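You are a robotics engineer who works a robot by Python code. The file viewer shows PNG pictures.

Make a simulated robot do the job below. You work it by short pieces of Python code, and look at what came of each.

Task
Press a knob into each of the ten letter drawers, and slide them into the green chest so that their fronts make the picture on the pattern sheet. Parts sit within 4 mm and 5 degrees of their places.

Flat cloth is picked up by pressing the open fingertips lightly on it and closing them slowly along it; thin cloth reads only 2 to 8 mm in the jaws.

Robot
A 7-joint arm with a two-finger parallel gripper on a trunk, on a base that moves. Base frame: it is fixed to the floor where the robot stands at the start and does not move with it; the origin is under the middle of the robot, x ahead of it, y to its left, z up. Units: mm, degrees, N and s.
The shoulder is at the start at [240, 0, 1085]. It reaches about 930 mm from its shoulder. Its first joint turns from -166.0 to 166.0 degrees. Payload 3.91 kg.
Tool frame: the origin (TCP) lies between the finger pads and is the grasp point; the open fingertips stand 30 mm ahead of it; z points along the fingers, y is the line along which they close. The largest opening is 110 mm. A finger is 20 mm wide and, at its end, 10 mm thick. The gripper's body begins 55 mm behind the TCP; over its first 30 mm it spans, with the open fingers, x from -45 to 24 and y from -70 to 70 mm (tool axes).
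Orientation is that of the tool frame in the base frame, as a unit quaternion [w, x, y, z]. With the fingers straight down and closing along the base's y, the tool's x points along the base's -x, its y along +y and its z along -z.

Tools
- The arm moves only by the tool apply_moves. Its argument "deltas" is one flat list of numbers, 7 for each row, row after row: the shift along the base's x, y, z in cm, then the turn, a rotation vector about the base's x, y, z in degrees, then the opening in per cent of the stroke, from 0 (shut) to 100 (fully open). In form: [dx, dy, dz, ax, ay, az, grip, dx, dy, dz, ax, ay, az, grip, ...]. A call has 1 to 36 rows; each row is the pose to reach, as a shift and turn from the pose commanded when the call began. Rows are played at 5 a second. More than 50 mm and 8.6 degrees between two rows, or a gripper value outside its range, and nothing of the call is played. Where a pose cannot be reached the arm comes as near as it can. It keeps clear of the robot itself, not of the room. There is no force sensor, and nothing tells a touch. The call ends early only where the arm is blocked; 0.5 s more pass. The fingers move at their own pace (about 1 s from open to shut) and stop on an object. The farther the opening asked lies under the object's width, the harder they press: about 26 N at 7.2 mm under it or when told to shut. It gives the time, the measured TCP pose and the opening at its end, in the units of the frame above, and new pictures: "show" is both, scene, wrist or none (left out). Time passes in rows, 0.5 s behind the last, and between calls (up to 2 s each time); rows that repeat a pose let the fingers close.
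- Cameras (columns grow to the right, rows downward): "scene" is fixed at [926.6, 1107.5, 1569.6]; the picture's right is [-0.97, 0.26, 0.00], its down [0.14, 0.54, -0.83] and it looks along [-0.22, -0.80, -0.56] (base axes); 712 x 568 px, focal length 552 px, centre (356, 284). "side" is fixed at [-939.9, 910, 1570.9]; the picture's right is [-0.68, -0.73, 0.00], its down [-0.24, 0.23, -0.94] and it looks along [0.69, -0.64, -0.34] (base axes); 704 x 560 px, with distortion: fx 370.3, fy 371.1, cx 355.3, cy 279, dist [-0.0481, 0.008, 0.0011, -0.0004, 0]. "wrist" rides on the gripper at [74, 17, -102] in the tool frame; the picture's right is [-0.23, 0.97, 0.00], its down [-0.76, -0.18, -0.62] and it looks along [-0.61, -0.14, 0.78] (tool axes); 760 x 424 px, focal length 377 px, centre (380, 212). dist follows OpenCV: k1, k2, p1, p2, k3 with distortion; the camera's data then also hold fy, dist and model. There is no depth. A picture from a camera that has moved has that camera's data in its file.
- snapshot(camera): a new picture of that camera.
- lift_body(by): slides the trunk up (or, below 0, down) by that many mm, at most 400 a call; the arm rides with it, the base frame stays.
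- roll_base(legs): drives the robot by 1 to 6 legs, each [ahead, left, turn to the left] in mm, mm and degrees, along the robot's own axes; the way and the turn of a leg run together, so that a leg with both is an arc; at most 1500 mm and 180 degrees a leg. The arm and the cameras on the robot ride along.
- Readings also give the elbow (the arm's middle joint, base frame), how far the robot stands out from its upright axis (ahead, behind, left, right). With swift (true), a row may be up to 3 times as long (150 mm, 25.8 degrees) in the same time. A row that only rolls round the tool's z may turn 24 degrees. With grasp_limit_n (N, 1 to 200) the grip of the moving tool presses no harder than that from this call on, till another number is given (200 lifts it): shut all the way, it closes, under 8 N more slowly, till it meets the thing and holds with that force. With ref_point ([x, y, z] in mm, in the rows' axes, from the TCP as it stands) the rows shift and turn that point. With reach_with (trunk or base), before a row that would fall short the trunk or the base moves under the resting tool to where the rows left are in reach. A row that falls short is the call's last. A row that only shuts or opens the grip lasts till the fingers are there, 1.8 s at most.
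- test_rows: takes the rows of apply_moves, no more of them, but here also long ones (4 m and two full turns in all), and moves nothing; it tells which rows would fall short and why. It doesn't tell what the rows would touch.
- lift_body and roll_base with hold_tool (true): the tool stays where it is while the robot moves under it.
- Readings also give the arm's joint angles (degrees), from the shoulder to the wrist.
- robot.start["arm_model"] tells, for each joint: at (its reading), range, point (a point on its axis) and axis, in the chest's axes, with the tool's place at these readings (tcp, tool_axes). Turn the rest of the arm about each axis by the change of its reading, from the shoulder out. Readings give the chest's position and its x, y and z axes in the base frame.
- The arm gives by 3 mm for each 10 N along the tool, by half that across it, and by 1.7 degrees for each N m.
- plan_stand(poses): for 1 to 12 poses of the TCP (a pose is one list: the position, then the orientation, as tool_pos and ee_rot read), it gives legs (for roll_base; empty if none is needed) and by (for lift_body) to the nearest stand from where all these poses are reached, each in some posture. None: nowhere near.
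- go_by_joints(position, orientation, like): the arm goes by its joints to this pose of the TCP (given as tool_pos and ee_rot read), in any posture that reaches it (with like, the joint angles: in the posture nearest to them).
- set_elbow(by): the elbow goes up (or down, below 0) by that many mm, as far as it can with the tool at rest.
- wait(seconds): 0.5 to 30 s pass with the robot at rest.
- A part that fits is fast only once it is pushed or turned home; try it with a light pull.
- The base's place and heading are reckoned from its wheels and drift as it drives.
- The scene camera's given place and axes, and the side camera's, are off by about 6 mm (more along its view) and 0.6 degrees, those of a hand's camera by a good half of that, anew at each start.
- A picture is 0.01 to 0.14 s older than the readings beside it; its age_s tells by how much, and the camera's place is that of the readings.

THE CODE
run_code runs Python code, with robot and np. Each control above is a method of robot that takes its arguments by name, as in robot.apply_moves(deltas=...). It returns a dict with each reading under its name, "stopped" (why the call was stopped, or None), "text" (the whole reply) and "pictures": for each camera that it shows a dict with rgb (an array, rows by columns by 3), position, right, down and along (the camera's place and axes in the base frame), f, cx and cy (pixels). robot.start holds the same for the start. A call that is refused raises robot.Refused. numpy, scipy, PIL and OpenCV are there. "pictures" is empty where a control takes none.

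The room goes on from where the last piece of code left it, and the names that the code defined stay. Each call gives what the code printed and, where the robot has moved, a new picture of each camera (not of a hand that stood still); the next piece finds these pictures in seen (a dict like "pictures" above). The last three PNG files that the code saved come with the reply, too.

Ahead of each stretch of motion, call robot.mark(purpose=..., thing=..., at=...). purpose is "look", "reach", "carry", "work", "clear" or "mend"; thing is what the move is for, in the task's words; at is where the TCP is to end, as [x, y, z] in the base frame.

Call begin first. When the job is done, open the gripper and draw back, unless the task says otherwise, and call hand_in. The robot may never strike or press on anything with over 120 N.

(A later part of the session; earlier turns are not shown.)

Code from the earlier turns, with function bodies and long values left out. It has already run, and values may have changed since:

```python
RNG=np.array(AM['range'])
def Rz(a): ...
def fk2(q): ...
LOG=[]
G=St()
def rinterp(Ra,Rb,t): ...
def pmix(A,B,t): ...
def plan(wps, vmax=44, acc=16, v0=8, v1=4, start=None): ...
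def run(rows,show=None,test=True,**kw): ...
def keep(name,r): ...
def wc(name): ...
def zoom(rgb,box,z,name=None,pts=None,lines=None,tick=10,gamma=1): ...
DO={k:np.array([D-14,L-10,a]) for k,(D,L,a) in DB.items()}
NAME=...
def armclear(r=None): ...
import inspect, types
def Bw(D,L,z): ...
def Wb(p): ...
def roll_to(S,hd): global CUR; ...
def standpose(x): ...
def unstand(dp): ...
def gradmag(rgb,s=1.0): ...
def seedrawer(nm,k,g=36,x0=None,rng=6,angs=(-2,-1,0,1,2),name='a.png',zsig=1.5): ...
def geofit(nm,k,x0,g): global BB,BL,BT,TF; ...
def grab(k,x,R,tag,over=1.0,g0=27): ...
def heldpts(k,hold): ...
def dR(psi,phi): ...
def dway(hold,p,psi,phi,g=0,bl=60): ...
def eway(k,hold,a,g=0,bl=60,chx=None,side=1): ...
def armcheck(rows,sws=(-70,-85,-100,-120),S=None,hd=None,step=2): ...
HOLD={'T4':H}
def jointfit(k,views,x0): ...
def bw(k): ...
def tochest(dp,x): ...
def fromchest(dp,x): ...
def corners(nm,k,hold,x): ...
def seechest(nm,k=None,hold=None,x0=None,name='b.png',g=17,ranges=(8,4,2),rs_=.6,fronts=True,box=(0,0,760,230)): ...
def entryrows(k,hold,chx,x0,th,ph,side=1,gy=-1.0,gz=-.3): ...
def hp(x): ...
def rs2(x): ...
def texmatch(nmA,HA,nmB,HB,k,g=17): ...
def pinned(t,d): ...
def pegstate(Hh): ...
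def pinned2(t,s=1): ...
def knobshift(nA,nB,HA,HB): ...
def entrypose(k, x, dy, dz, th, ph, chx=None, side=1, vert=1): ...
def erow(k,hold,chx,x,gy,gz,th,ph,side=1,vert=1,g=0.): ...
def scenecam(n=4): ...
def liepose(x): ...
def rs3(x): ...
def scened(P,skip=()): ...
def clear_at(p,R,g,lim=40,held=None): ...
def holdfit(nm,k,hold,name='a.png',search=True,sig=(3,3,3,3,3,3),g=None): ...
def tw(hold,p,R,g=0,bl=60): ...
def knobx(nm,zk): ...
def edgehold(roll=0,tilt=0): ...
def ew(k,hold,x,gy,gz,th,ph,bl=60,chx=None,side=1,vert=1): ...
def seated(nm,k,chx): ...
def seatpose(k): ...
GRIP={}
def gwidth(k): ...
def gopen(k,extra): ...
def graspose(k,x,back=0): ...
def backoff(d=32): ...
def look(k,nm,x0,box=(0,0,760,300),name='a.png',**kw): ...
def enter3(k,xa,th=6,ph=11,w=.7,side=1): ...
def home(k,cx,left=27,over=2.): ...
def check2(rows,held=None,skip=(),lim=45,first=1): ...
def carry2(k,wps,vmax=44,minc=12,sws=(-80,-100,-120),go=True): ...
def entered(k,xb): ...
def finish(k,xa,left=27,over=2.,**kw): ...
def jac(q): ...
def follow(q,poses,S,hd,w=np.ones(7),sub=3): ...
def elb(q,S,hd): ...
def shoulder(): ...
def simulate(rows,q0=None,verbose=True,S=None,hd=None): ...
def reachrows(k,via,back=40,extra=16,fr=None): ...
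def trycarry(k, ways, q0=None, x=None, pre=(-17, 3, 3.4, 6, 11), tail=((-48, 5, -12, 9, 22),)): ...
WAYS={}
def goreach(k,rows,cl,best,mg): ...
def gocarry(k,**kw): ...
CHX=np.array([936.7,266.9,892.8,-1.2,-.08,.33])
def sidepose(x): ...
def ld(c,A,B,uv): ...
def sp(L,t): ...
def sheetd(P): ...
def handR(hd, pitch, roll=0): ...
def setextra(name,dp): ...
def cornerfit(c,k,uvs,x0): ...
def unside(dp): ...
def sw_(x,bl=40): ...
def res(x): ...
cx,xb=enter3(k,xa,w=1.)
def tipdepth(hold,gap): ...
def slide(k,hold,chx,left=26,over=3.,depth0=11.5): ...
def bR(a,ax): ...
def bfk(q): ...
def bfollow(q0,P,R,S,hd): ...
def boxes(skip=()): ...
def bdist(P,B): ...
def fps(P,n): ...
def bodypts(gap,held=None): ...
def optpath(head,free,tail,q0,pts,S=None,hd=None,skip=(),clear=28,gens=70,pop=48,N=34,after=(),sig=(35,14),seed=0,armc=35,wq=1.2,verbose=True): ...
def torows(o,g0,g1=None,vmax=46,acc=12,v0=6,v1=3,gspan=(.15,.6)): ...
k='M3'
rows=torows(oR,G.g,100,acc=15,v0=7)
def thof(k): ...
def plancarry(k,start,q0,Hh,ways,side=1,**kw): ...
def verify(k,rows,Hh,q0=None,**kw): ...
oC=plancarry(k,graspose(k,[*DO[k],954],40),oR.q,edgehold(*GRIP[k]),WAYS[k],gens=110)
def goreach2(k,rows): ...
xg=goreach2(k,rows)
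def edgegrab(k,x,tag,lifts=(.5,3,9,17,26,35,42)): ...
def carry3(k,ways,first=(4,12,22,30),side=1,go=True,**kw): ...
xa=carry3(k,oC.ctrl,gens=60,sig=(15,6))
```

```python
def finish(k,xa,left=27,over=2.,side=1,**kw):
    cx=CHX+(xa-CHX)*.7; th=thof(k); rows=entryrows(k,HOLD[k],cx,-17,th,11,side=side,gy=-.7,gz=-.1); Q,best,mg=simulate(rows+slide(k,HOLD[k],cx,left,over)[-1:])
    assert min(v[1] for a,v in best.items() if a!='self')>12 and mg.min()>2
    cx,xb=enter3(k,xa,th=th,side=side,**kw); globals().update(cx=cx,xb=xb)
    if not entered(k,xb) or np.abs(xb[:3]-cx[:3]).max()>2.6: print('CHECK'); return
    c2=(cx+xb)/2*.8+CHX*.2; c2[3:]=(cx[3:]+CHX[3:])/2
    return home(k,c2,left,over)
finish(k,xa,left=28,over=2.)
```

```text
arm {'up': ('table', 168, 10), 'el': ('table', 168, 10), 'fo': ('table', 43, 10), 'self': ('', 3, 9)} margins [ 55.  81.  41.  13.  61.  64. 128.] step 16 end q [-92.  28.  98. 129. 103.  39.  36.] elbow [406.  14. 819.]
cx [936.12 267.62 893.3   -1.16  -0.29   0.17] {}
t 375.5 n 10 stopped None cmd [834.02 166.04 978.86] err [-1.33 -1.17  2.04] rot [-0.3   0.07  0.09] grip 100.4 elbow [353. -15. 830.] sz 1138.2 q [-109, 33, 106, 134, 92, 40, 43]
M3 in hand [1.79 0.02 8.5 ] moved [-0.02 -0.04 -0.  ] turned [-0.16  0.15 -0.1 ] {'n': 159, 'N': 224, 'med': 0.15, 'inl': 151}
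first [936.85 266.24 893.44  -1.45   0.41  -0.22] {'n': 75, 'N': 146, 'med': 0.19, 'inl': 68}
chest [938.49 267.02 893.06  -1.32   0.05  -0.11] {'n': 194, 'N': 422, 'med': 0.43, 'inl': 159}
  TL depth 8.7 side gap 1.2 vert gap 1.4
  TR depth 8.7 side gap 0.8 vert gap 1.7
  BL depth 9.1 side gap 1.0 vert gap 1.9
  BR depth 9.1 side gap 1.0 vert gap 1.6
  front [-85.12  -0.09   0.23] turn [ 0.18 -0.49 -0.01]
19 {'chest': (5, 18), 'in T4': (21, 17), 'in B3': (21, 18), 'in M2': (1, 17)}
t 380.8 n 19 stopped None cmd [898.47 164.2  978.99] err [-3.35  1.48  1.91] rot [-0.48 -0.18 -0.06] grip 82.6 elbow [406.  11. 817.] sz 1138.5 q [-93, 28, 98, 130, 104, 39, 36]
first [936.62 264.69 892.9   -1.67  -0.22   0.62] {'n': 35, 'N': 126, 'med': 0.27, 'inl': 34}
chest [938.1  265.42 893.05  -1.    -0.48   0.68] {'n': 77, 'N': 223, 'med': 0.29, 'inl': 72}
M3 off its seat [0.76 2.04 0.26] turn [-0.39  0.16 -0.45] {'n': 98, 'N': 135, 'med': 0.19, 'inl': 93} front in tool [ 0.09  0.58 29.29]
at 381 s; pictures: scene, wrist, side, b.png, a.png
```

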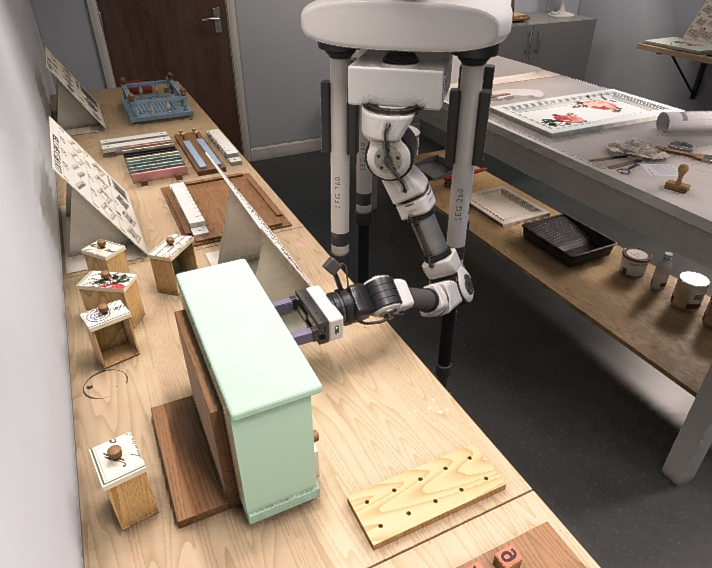

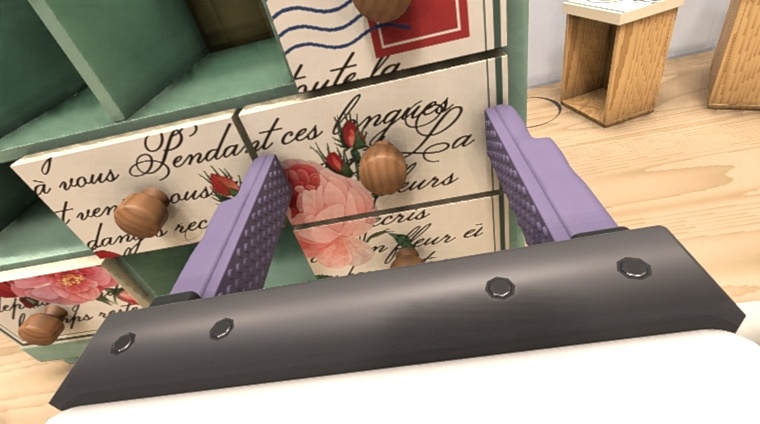

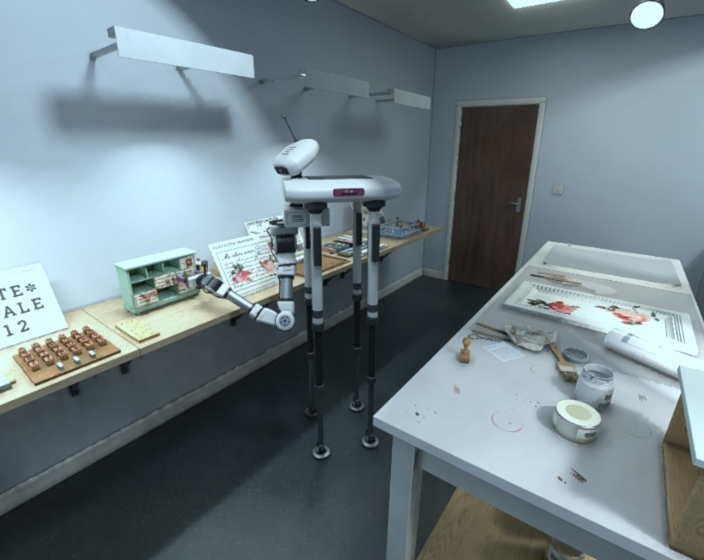

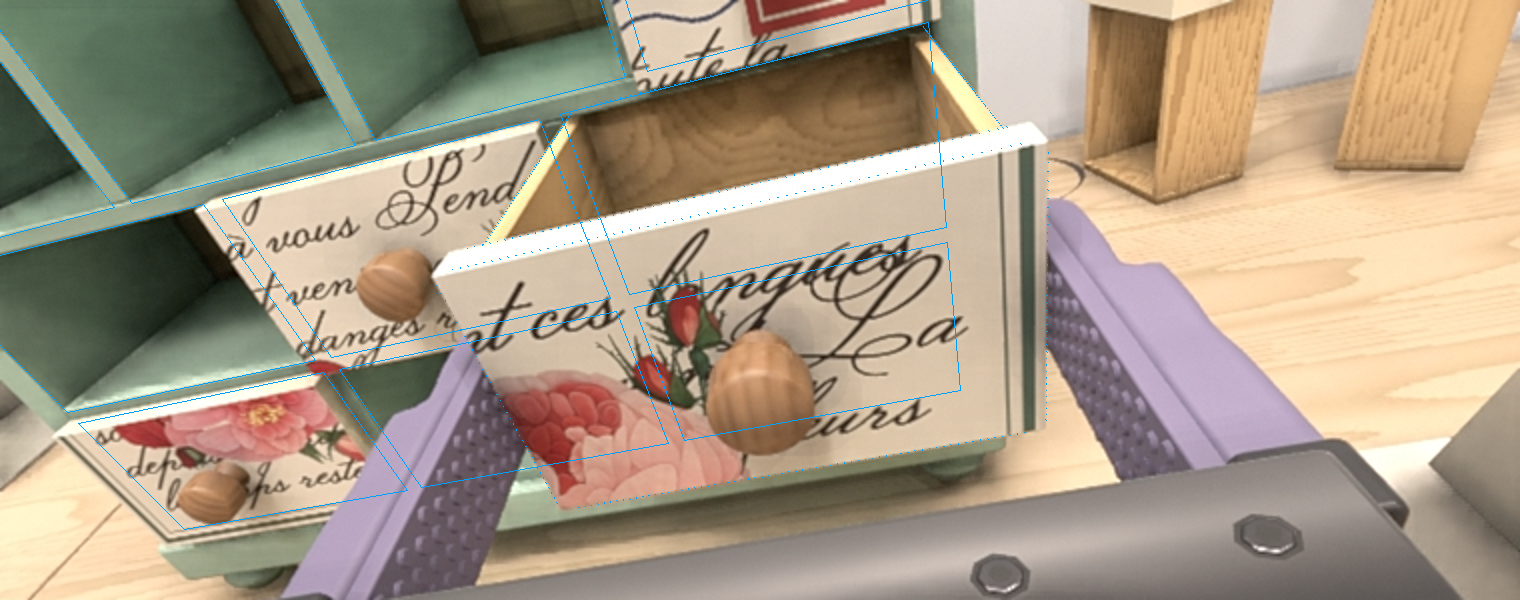

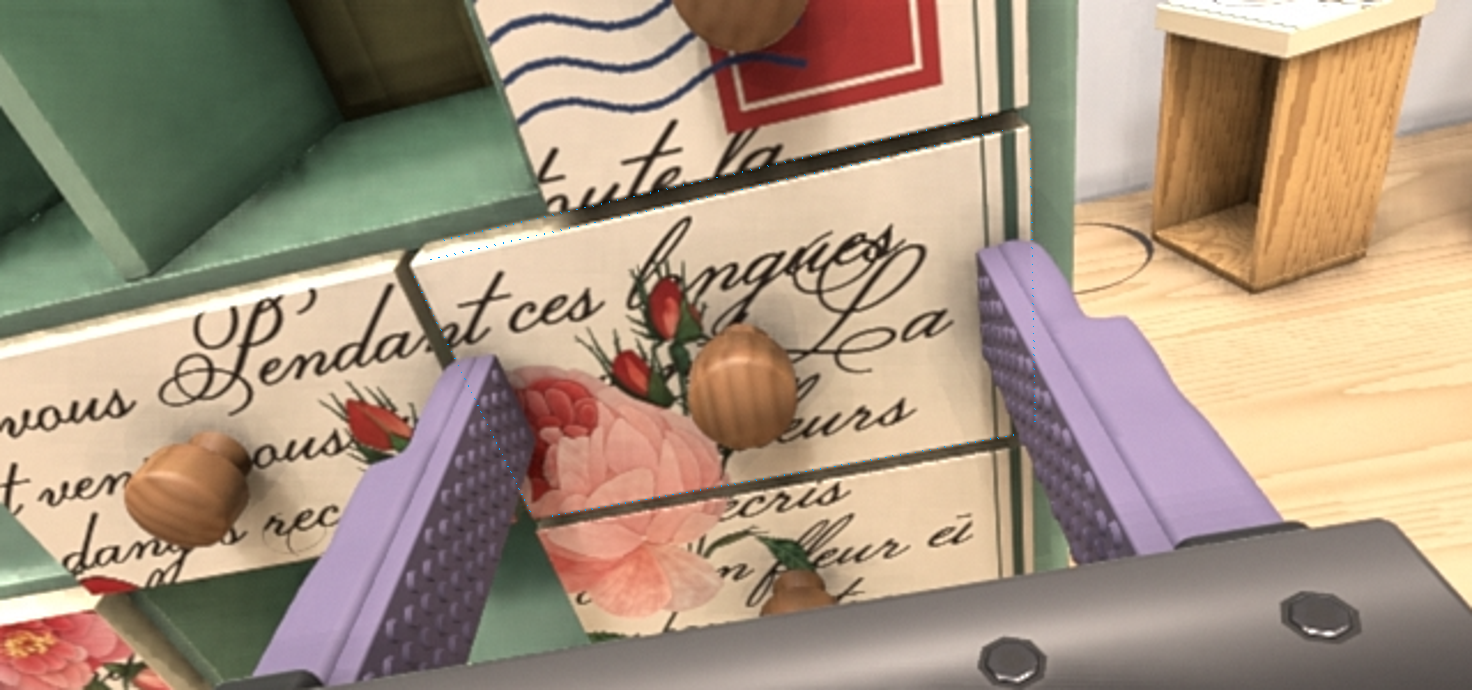

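```python
def planreach(k,free,gens=80,**kw):
    ph_,Rg=graspose(k,[*DO[k],954],40); bo=backoff(36)
    free=[(np.array(p_,float),rinterp(G.R,Rg,f_) if np.isscalar(f_) else f_) for p_,f_ in free]
    return optpath([(G.p,G.R),(G.p+(bo[0]-G.p)*.5,G.R),bo[:2]],free,[(ph_+[0,0,90],Rg),(ph_+[0,0,30],Rg),(ph_,Rg)],np.array(CUR['joint angles']),bodypts(gopen(k,16)*1.1),after=[graspose(k,[*DO[k],954])],gens=gens,**kw)
k='T3'; GRIP[k]=(0,0)
oR=planreach(k,[((815,170,1080),.08),((860,130,1230),.4),((1060,10,1230),.78)],gens=100); rows=torows(oR,G.g,gopen(k,16),acc=15,v0=7); print(len(rows),check2(rows,first=2)); simulate(rows)
WAYS[k]=[((1150,-35,1190),95,80),((1010,60,1240),60,50),((830,185,1250),18,25),((750,230,1130),-3,14)]
oC=plancarry(k,graspose(k,[*DO[k],954],42),oR.q,edgehold(*GRIP[k]),WAYS[k],gens=110); rowsC=torows(oC,0.,acc=10,v0=5); verify(k,rowsC,edgehold(*GRIP[k]),oR.q)
print(np.array([r_[0] for r_ in rows[::2]]).round())
```

```text
{'len': 950, 'short': -0.9, 'arm': 35, 'self': 39, 'mg': array([67.,  7., 39., 14., 60., 27., 46.]), 'qend': array([  14.,  106.,  106.,   61.,   68.,   84., -125.]), 'qlast': array([  14.,  103.,  108.,   62.,   69.,   81., -126.]), 'f': 1393}
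25 {'chest': (27, 12), 'in T4': (31, 2), 'in M2': (30, 2), 'in M3': (30, 2), 'sheet': (34, 7), 'wall': (25, 24), 'T3': (20, 24)}
 arm {'up': ('sheet', 74, 24), 'el': ('sheet', 51, 24), 'fo': ('wall', 42, 24), 'self': ('', 39, 1)} margins [67.  7. 41. 14. 61. 27. 47.] step 11 end q [  14.  106.  106.   61.   68.   85. -125.] elbow [ 818.   59. 1229.]
{'len': 785, 'short': 0.2, 'arm': 42, 'self': 57, 'mg': array([77.,  7., 41., 18., 65., 30., 47.]), 'qend': array([-83.,  46.,  69., 124.,  78.,  60.,  35.]), 'qlast': array([-71.,  37.,  74., 122.,  99.,  40.,  29.]), 'f': 1131}
23 {'wall': (29, 1), 'M1': (42, 1), 'chest': (9, 22), 'in T4': (19, 22), 'in M2': (19, 22), 'in M3': (25, 22)}
 arm {'up': ('sheet', 78, 0), 'el': ('sheet', 55, 0), 'fo': ('wall', 42, 0), 'self': ('', 58, 20)} margins [80.  7. 41. 18. 86. 30. 47.] step 14 end q [-83.  46.  68. 124.  78.  60.  35.] elbow [356. 104. 897.]
[[ 892.  164.  979.]
 [ 856.  168. 1007.]
 [ 842.  169. 1062.]
 [ 848.  158. 1112.]
 [ 869.  137. 1146.]
 [ 902.  111. 1166.]
 [ 944.   82. 1171.]
 [ 992.   51. 1165.]
 [1043.   20. 1149.]
 [1098.  -11. 1123.]
 [1151.  -40. 1074.]
 [1163.  -47. 1019.]
 [1164.  -47. 1003.]]
at 381 s; pictures: none, as the robot has not moved
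```

```python
xg=goreach2(k,rows)
```

```text
arm {'up': ('sheet', 74, 24), 'el': ('sheet', 51, 24), 'fo': ('wall', 42, 24), 'self': ('', 39, 1)} margins [67.  7. 41. 14. 61. 27. 47.] step 11 end q [  14.  106.  106.   61.   68.   85. -125.] elbow [ 818.   59. 1229.]
25 {'chest': (27, 12), 'in T4': (31, 2), 'in M2': (30, 2), 'in M3': (30, 2), 'sheet': (34, 7), 'wall': (25, 24), 'T3': (20, 24)}
t 386.2 n 25 stopped None cmd [1163.58  -46.64 1003.  ] err [ 0.05  1.91 -1.1 ] rot [0.08 0.24 0.13] grip 90.6 elbow [ 820.   68. 1204.] sz 1139.8 q [13, 101, 97, 60, 77, 90, -126]
({'upper': ('sheet', 51), 'elbow': ('sheet', 24), 'fore': ('sheet', 34)}, 'swivel', -78, 'dist', 657, array([ 515., -114., 1140.]))
T3 seen [1161.13  -46.8   102.72  955.03] tilt [-0.44 -0.13] {'n': 173, 'N': 187, 'med': 0.14, 'inl': 165}
at 386 s; pictures: scene, wrist, side, a.png
```

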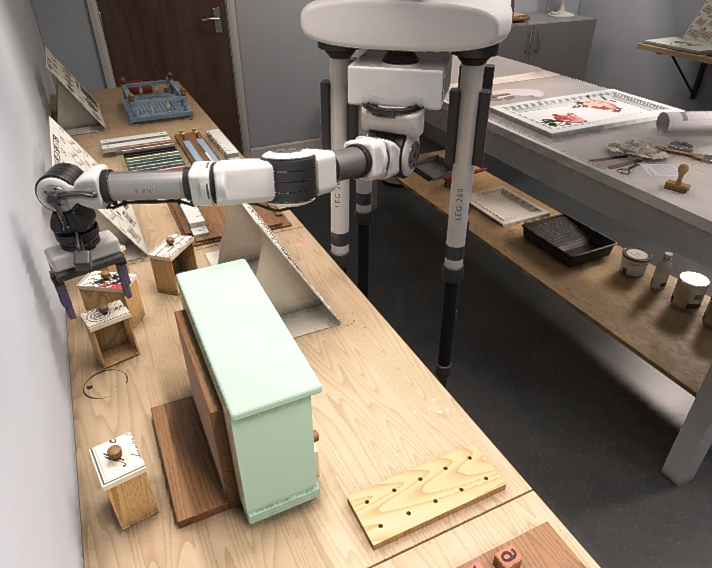

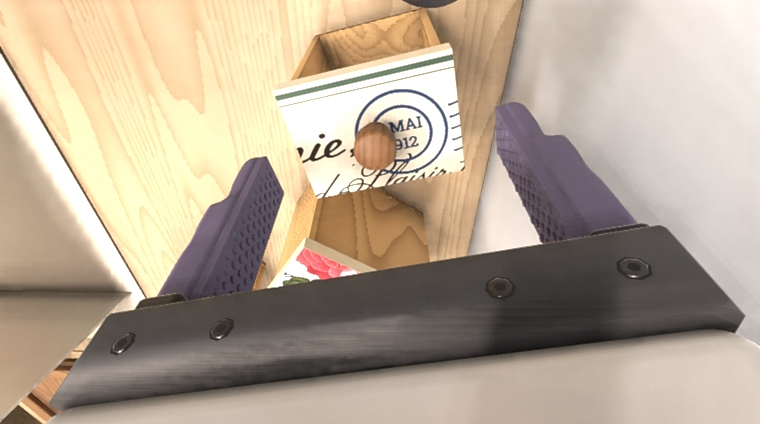

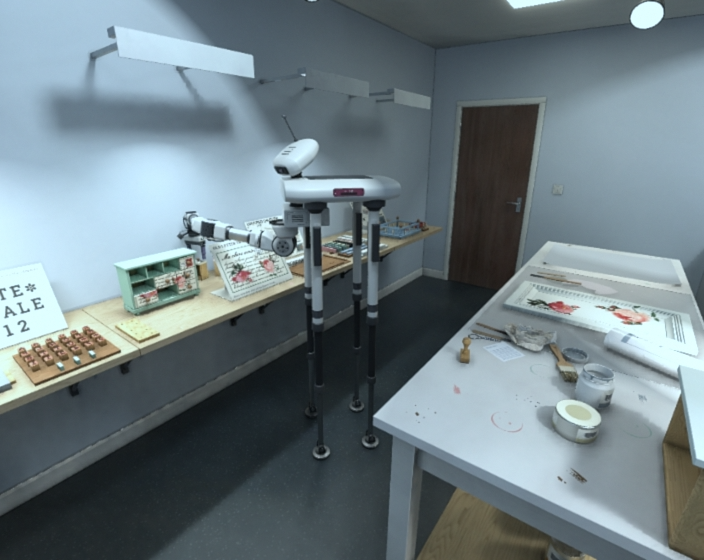

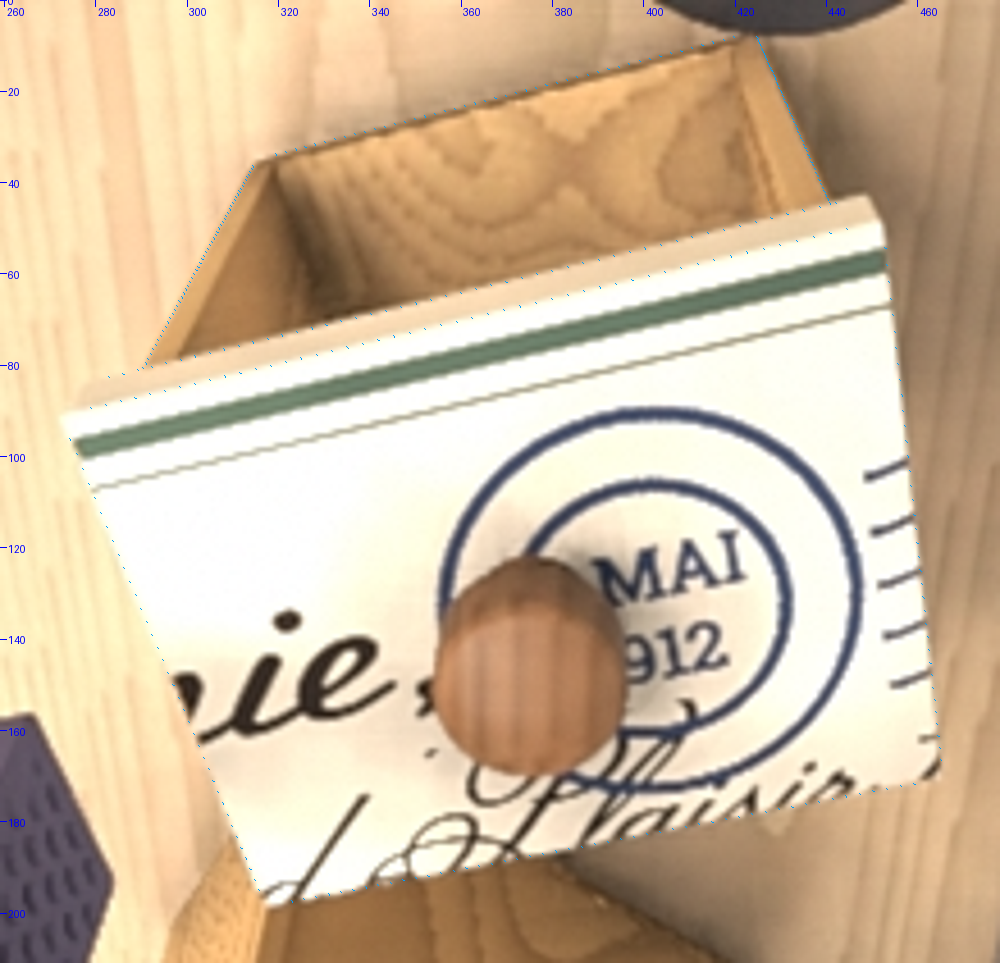

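```python
ROWLOG=[(np.array(LOG[-2]['joint angles']),rows,np.array(CUR['joint angles']),shoulder())]
_run=run
def run(rows,show=None,**kw):
    q0=np.array(CUR['joint angles']); r=_run(rows,show,**kw); ROWLOG.append((q0,rows,np.array(r['joint angles']),shoulder())); return r
CUR=robot.set_elbow(by=35); LOG.append(CUR); print(CUR['text']); print(Wb(CUR['tool_pos'])-G.p,armclear())
pg,Rg=graspose(k,xg); Q,best,mg=simulate(plan([(pg,Rg,G.g)]))
assert min(v[1] for a,v in best.items())>28
edgegrab(k,xg,k+'g')
```

```text
t: 387.0
tool_pos: [1151.7, 171.7, 1001.8]
ee_rot: [-0.002, 0.548, 0.837, -0.001]
grip_width: 90.6
joint angles: [14.5, 106.6, 107.5, 60.5, 66.8, 83.9, -124.6]
elbow: [795.8, 207.3, 1233.2]
trunk travel left (down, up): [-654.0, 28.0]
robot x, y, heading: [407.3, -226.9, 60.1]
stands out: [798.0, 340.0, 340.0, 502.0]
chest position: [476.1, -104.4, 1140.9]
chest axes: [[0.4979, 0.8672, 0.0001], [-0.8672, 0.4979, 0.0], [-0.0001, -0.0001, 1.0]]
[-0.03  1.52 -1.2 ] ({'upper': ('sheet', 77), 'elbow': ('sheet', 50), 'fore': ('wall', 38)}, 'swivel', -67, 'dist', 658, array([ 513., -115., 1141.]))
 arm {'up': ('sheet', 63, 3), 'el': ('sheet', 40, 3), 'fo': ('wall', 42, 0), 'self': ('', 171, 0)} margins [150.  18.  38.  59.  95.  32.  46.] step 2 end q [  14.  104.  109.   62.   69.   80. -126.] elbow [ 820.   62. 1217.]
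t 390.9 n 14 stopped None cmd [1161.13  -46.8  1005.52] err [-0.54  1.63  0.98] rot [0.08 0.24 0.15] grip 74.6 elbow [ 818.   58. 1239.] sz 1137.8 q [14, 108, 109, 62, 65, 84, -125]
T3 in hand [ 1.16 -0.08  9.65] moved [ 1.16 -0.08  0.65] turned [-0.53 -0.07 -0.05] {'n': 149, 'N': 189, 'med': 0.1, 'inl': 142}
at 391 s; pictures: scene, wrist, side, c.png
```

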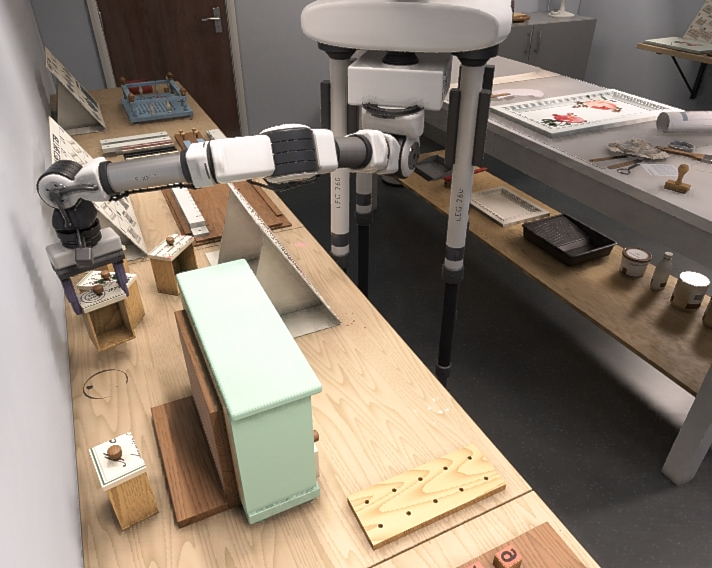

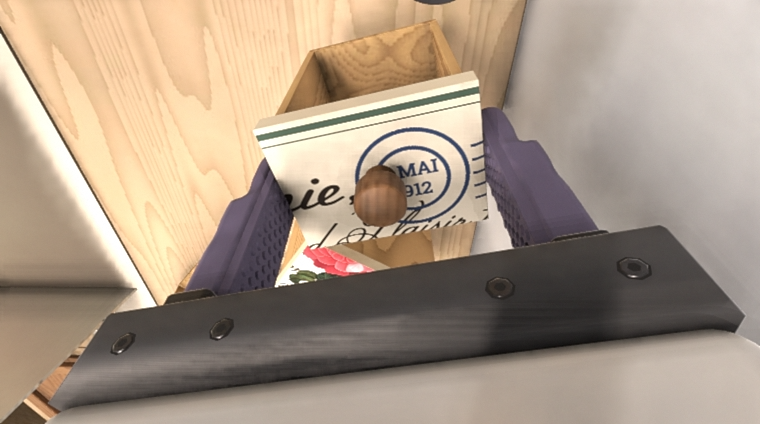

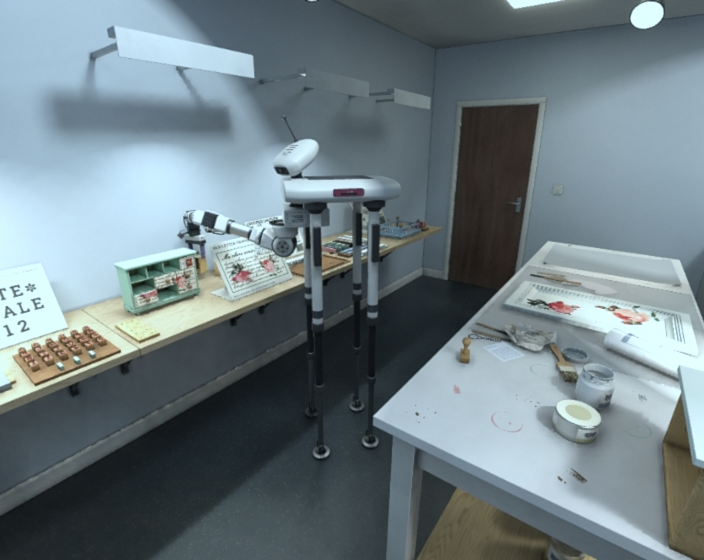

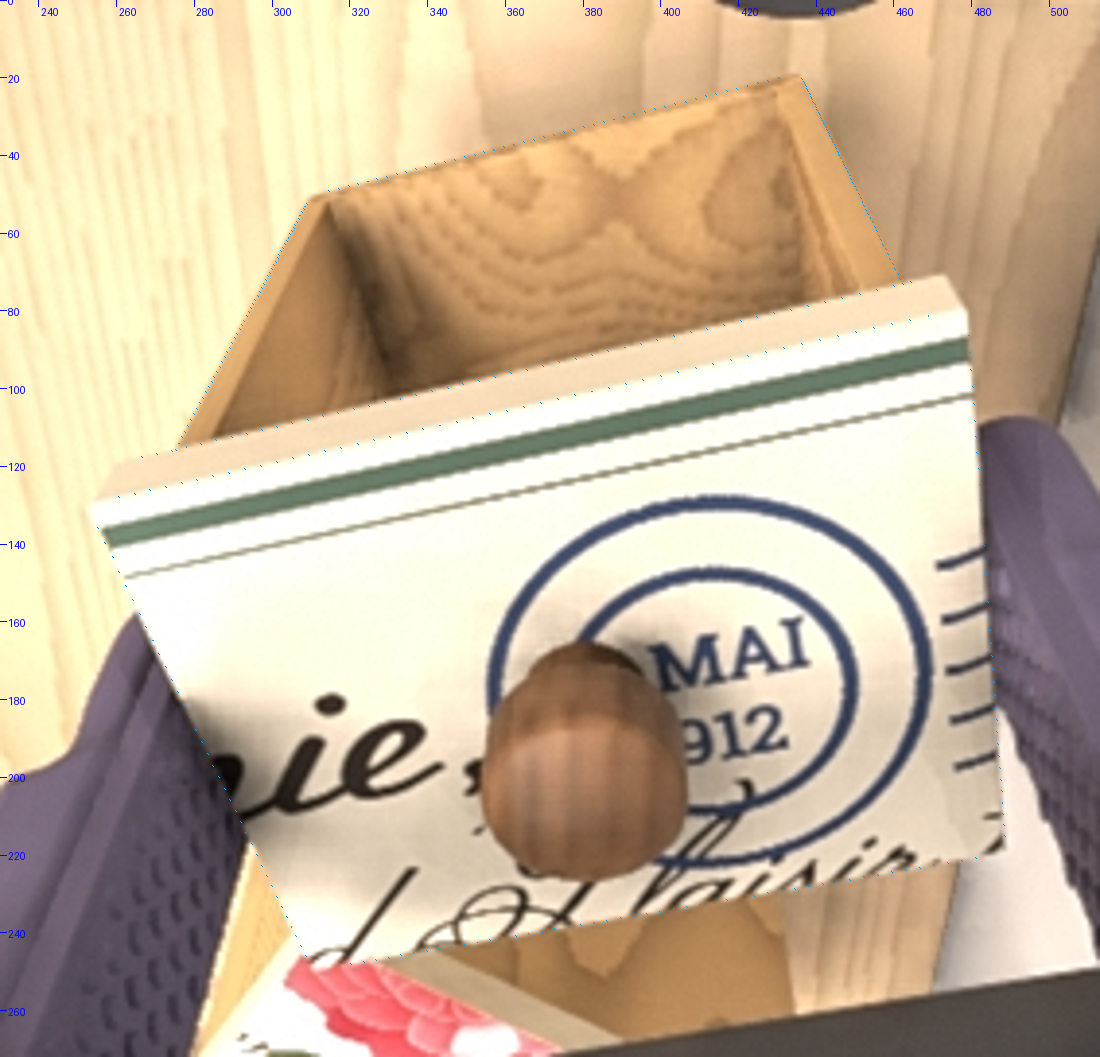

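```python
LIM=types.SimpleNamespace(m=0.,k=0.)
def bfollow(q0,P,R,S,hd):
    B,N=P.shape[:2]; q=np.tile(np.array(q0,float),(B,1)); Rh=Rz(hd); Q=[];Es=[];Ws=[];err=np.zeros(B)
    for i in range(N):
        pt=(P[:,i]-S)@Rh; Rt=Rh.T@R[:,i]
        for it in range(2):
            p,Rc,E,W,J=bfk(q); D=Rt@Rc.transpose(0,2,1); e=np.c_[(pt-p)/300,.5*np.c_[D[:,2,1]-D[:,1,2],D[:,0,2]-D[:,2,0],D[:,1,0]-D[:,0,1]]]
            z=np.radians(LIM.k*(np.clip(q,RNG[:,0]+LIM.m,RNG[:,1]-LIM.m)-q)); e2=e-(J@z[:,:,None])[:,:,0]
            q=q+np.degrees(z+(J.transpose(0,2,1)@np.linalg.solve(J@J.transpose(0,2,1)+2e-4*np.eye(6),e2[:,:,None]))[:,:,0])
        err=np.maximum(err,np.linalg.norm(e,axis=1)); Q.append(q);Es.append(E);Ws.append(W)
    return np.stack(Q,1),np.stack(Es,1),np.stack(Ws,1),err
def follow(q,poses,S,hd,w=None,sub=2):
    p0,R0,_,_=fk2(np.array(q,float)); Rh=Rz(hd); prev=(Rh@p0+S,Rh@R0,0); D=[]
    for P in poses: P=(P[0],P[1],0); D+=[pmix(prev,P,.5),P]; prev=P
    return list(bfollow(q,np.array([d[0] for d in D])[None],np.array([d[1] for d in D])[None],S,hd)[0][0,1::2])
def testlim(entries):
    for q0,rw,q1,(S,hd) in entries: print('   ',(follow(q0,rw,S,hd)[-1]-q1).round(),end='')
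    print()
for m_,k_ in((0,0),(10,1),(12,1),(14,1),(15,.5),(20,.1),(20,.05),(30,.02),(30,.04)):
    LIM.m,LIM.k=m_,k_; print(m_,k_,end=''); testlim(ROWLOG)
```

```text
0 0    [ 1.  5.  9.  1. -9. -5.  1.]    [-0. -1. -1.  0.  1.  0. -0.]
10 1    [ 0.  4.  6.  1. -6. -4.  1.]    [-0. -1. -1.  0.  1.  0. -0.]
12 1    [ 0.  2.  4.  1. -4. -3.  0.]    [-0. -1. -1.  0.  1.  0. -0.]
14 1    [-0.  1.  2.  1. -2. -1.  0.]    [-0. -1. -1.  0.  1.  0. -0.]
15 0.5    [-0.  1.  2.  1. -2. -1.  0.]    [-0. -1. -1.  0.  1.  0. -0.]
20 0.1    [ 0.  2.  3.  1. -3. -2.  0.]    [-0. -1. -3.  0.  3.  1. -1.]
20 0.05    [ 0.  3.  6.  1. -6. -3.  1.]    [-0. -1. -2.  0.  2.  1. -0.]
30 0.02    [ 0.  3.  6.  1. -6. -3.  1.]    [-1. -2. -4.  0.  4.  2. -1.]
30 0.04    [ 0.  2.  3.  1. -3. -2.  0.]    [-1. -3. -6.  0.  6.  3. -1.]
at 391 s; pictures: none, as the robot has not moved
```

```python
LIM.m=np.array([3,15.5,3,3,3,3,3.]); LIM.k=.6; testlim(ROWLOG)
xa=carry3(k,oC.ctrl,gens=70,sig=(18,7)); testlim(ROWLOG[-2:])
```

```text
[-0.  0.  1.  1. -1. -1. -0.]    [-0. -1. -1.  0.  1.  0. -0.]
{'len': 752, 'short': 0.4, 'arm': 44, 'self': 71, 'mg': array([85.,  8., 40., 17., 61., 28., 48.]), 'qend': array([-77.,  37.,  58., 124.,  85.,  70.,  33.]), 'qlast': array([-65.,  28.,  64., 122., 103.,  49.,  31.]), 'f': 1080}
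22 {'wall': (31, 1), 'M1': (43, 1), 'chest': (9, 21), 'in T4': (19, 21), 'in M2': (19, 21), 'in M3': (25, 21)}
 arm {'up': ('sheet', 96, 0), 'el': ('sheet', 73, 0), 'fo': ('wall', 45, 0), 'self': ('', 70, 19)} margins [86. 10. 41. 17. 76. 26. 48.] step 15 end q [-77.  36.  58. 124.  85.  70.  33.] elbow [404.  88. 859.]
t 392.2 n 4 stopped None cmd [1161.13  -46.8  1035.52] err [-0.92  1.2  -2.12] rot [0.08 0.24 0.15] grip 74.6 elbow [ 812.   54. 1252.] sz 1137.8 q [14, 110, 108, 60, 64, 86, -124]
T3 in hand [ 1.22 -0.07  9.5 ] moved [ 0.05  0.01 -0.14] turned [-0.11  0.03 -0.03] {'n': 158, 'N': 189, 'med': 0.17, 'inl': 148}
t 397.0 n 22 stopped None cmd [ 800.04  244.2  1059.44] err [-1.09  0.11  0.16] rot [-0.22 -0.15  0.16] grip 74.6 elbow [401.  88. 859.] sz 1137.5 q [-78, 37, 59, 124, 84, 69, 33]
({'upper': ('table', 182), 'elbow': ('table', 170), 'fore': ('table', 144)}, 'swivel', -149, 'dist', 400, array([ 514., -114., 1138.]))
T3 in hand [1.38 0.03 9.49] moved [ 0.21  0.11 -0.15] turned [ 0.01 -0.15  0.15] {'n': 133, 'N': 189, 'med': 0.17, 'inl': 126}
first [936.98 266.5  893.35  -1.21  -0.21   0.29] {'n': 72, 'N': 76, 'med': 0.11, 'inl': 72}
chest [936.83 266.34 893.32  -1.15  -0.01   0.17] {'n': 147, 'N': 279, 'med': 0.18, 'inl': 146}
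  TL depth -17.5 side gap 3.0 vert gap 3.9
  TR depth -27.2 side gap -0.4 vert gap 4.3
  BL depth -27.3 side gap 1.4 vert gap 0.4
  BR depth -37.0 side gap 1.3 vert gap 0.0
  front [-118.19   13.1    18.78] turn [ 1.09 11.06 -8.01]
    [-0. -0. -1. -0.  1.  0. -0.]    [ 1. -0. -1. -0.  0.  1. -0.]
at 397 s; pictures: scene, wrist, side, a.png, b.png
```

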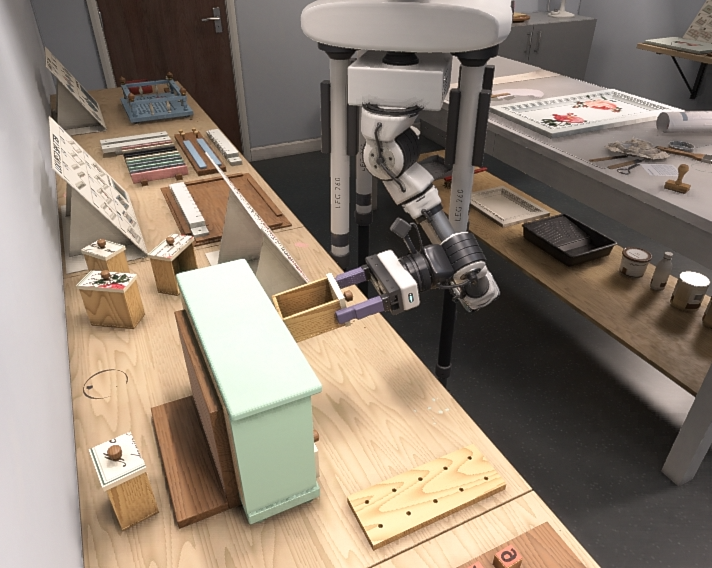

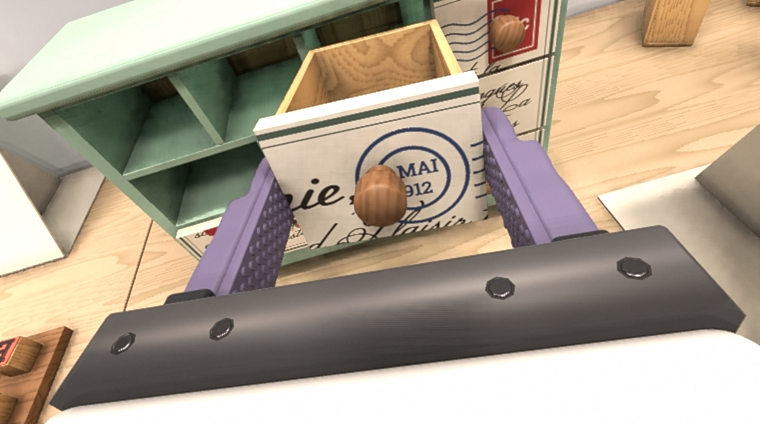

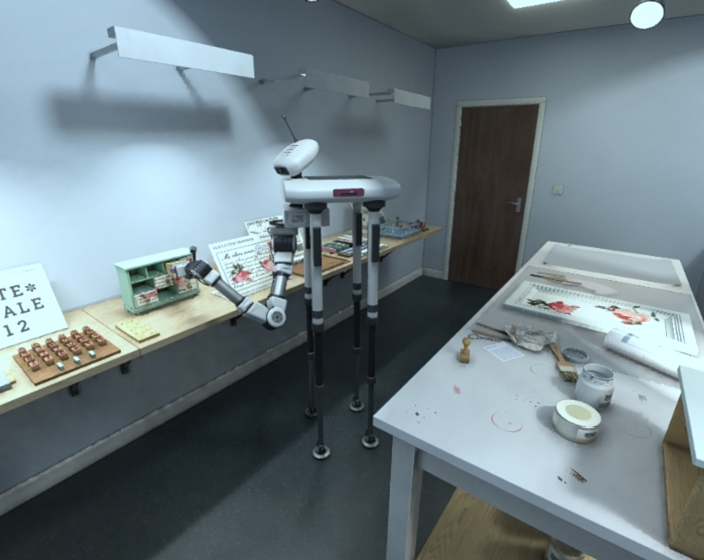

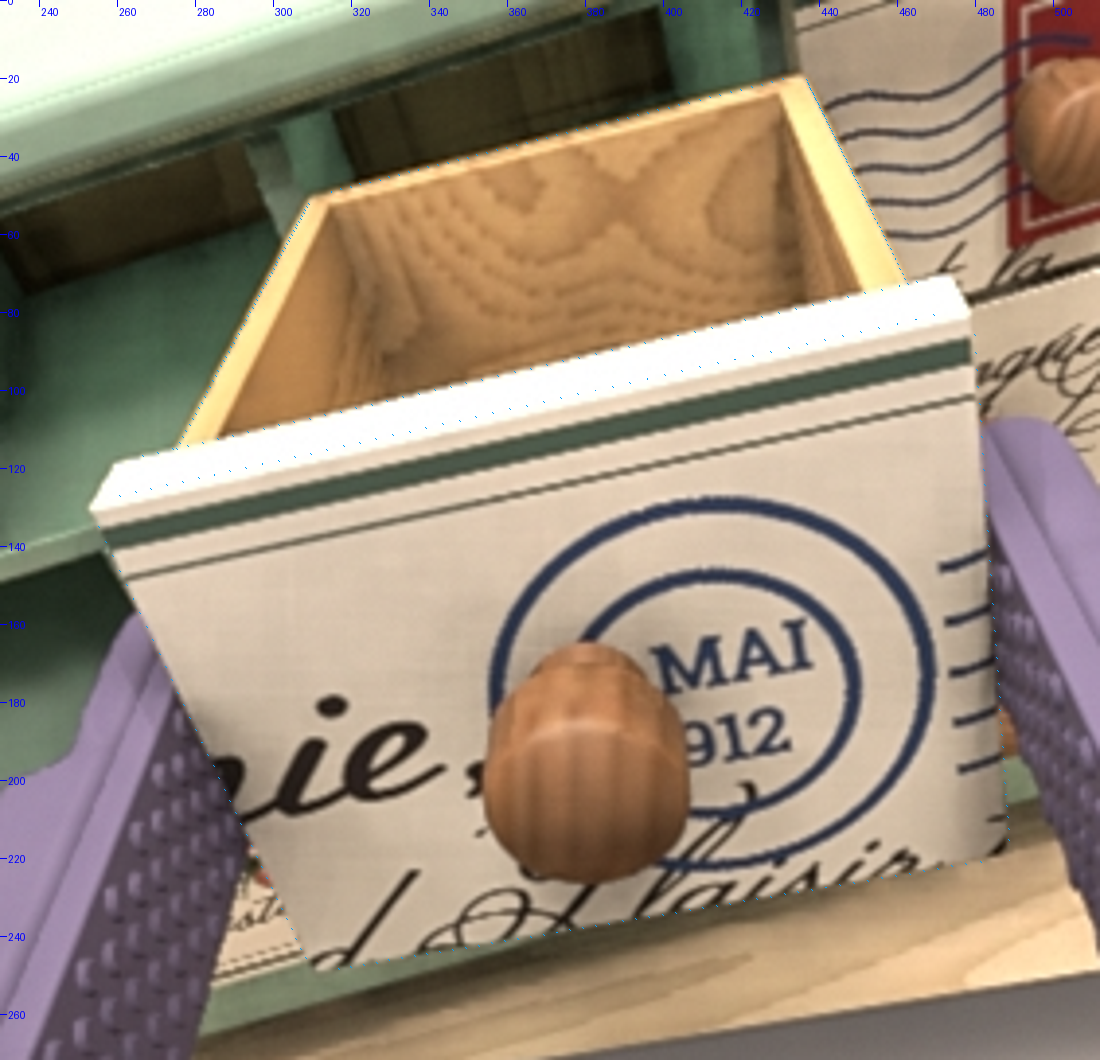

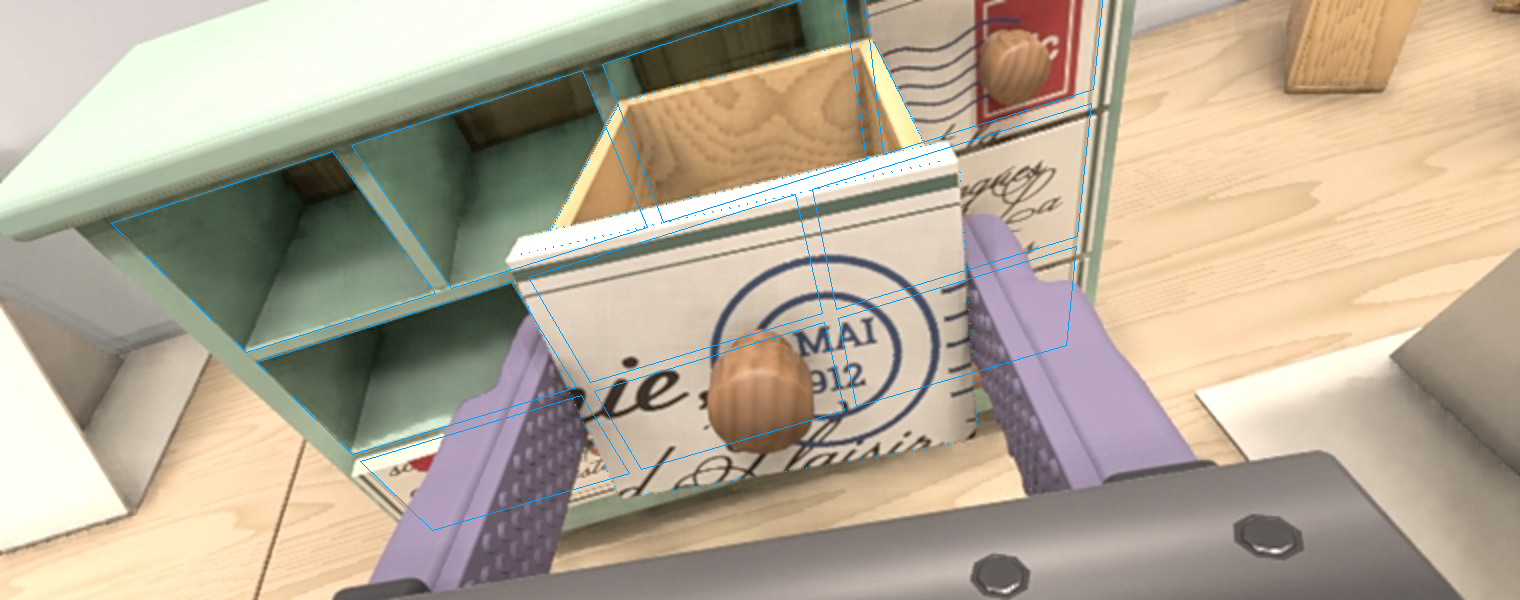

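```python
finish(k,xa+[0,.6,0,0,0,0],left=28,over=2.)
```

```text
arm {'up': ('table', 131, 10), 'el': ('table', 114, 10), 'fo': ('table', 60, 10), 'self': ('', 73, 8)} margins [ 85.  85.  82.  19.  62.  47. 135.] step 11 end q [-68.  27.  65. 124. 102.  51.  32.] elbow [460.  58. 824.]
cx [936.79 266.93 893.16  -1.17  -0.03   0.22] {}
t 399.4 n 10 stopped None cmd [ 835.34  229.56 1039.59] err [-1.19  0.67 -1.39] rot [-0.39 -0.12  0.25] grip 74.6 elbow [450.  21. 809.] sz 1137.5 q [-80, 22, 65, 128, 96, 60, 36]
T3 in hand [1.51 0.06 9.31] moved [ 0.14  0.03 -0.19] turned [-0.02  0.1  -0.07] {'n': 129, 'N': 189, 'med': 0.15, 'inl': 110}
first [931.31 264.04 895.9   -2.31   0.29  -0.03] {'n': 83, 'N': 90, 'med': 0.11, 'inl': 80}
chest [932.57 264.43 895.6   -2.06   0.34  -0.14] {'n': 145, 'N': 402, 'med': 0.21, 'inl': 133}
  TL depth 14.4 side gap -0.7 vert gap 3.7
  TR depth 15.4 side gap 2.7 vert gap 4.0
  BL depth 14.8 side gap -1.0 vert gap -0.3
  BR depth 15.8 side gap 2.9 vert gap -0.7
  front [-78.89   0.26  -2.07] turn [ 0.28 -0.47  0.87]
CHECK
at 399 s; pictures: scene, wrist, side, b.png
```

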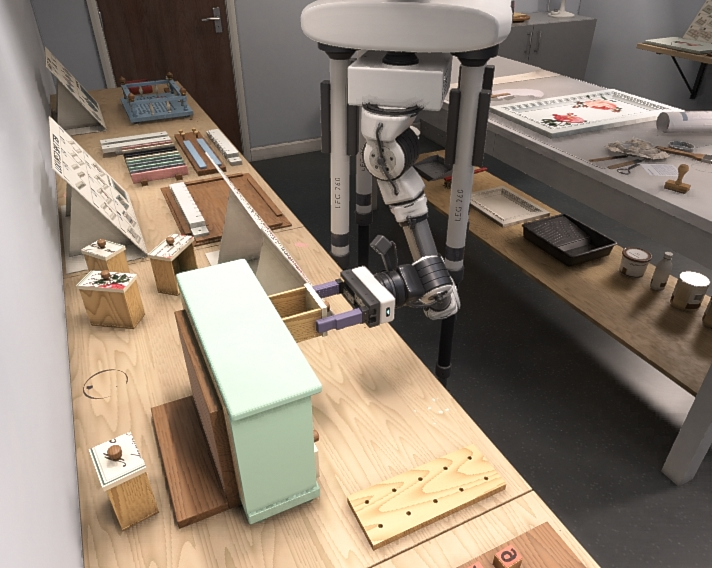

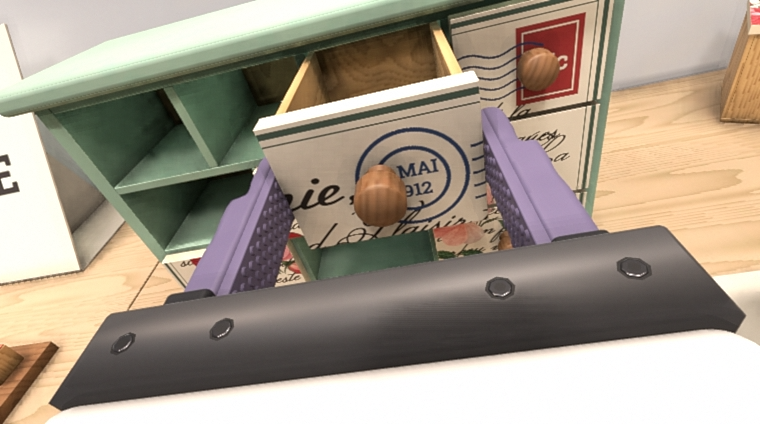

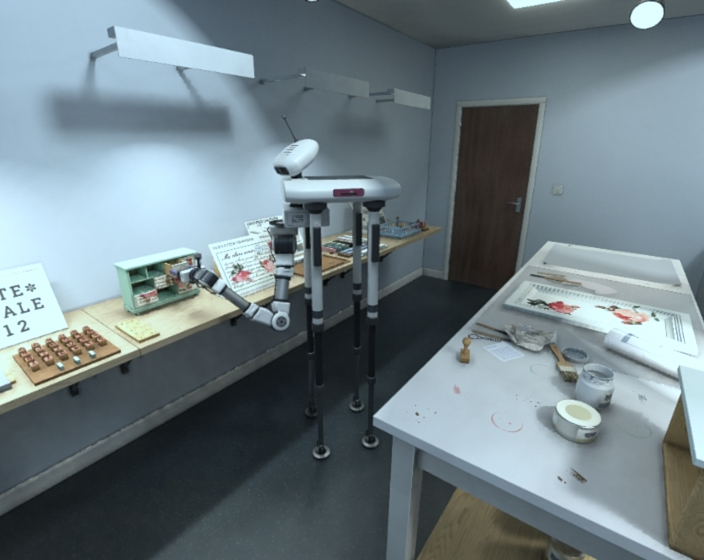

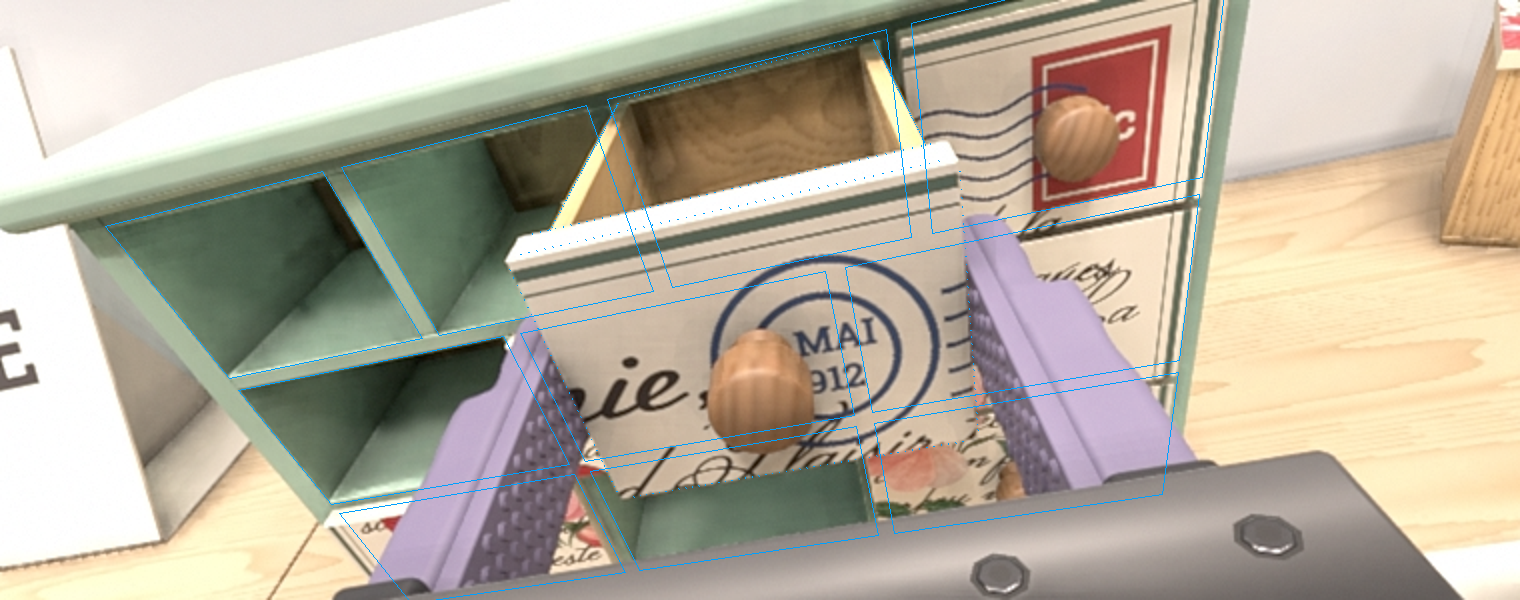

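```python
x=seechest(k+'b',k,HOLD[k],x0=cx,g=75,ranges=(3,2,1.5),fronts=2,name='b.png',rs_=.3); corners(k+'b',k,HOLD[k],x); print(entered(k,x))
c=wc(k+'b'); zoom(c['rgb'],(260,0,500,110),6,'a.png',tick=0,gamma=.7)
```

```text
first [937.94 267.33 893.36  -1.22  -0.11   0.29] {'n': 149, 'N': 323, 'med': 0.16, 'inl': 142}
chest [937.92 267.31 893.33  -1.22  -0.1    0.28] {'n': 170, 'N': 393, 'med': 0.15, 'inl': 162}
  TL depth 10.4 side gap 1.3 vert gap 1.5
  TR depth 10.4 side gap 0.7 vert gap 1.4
  BL depth 10.4 side gap 1.4 vert gap 1.8
  BR depth 10.4 side gap 0.6 vert gap 2.0
  front [-83.59  -0.41   1.17] turn [-0.13 -0.03  0.03]
True
at 399 s; pictures: b.png, a.png
```

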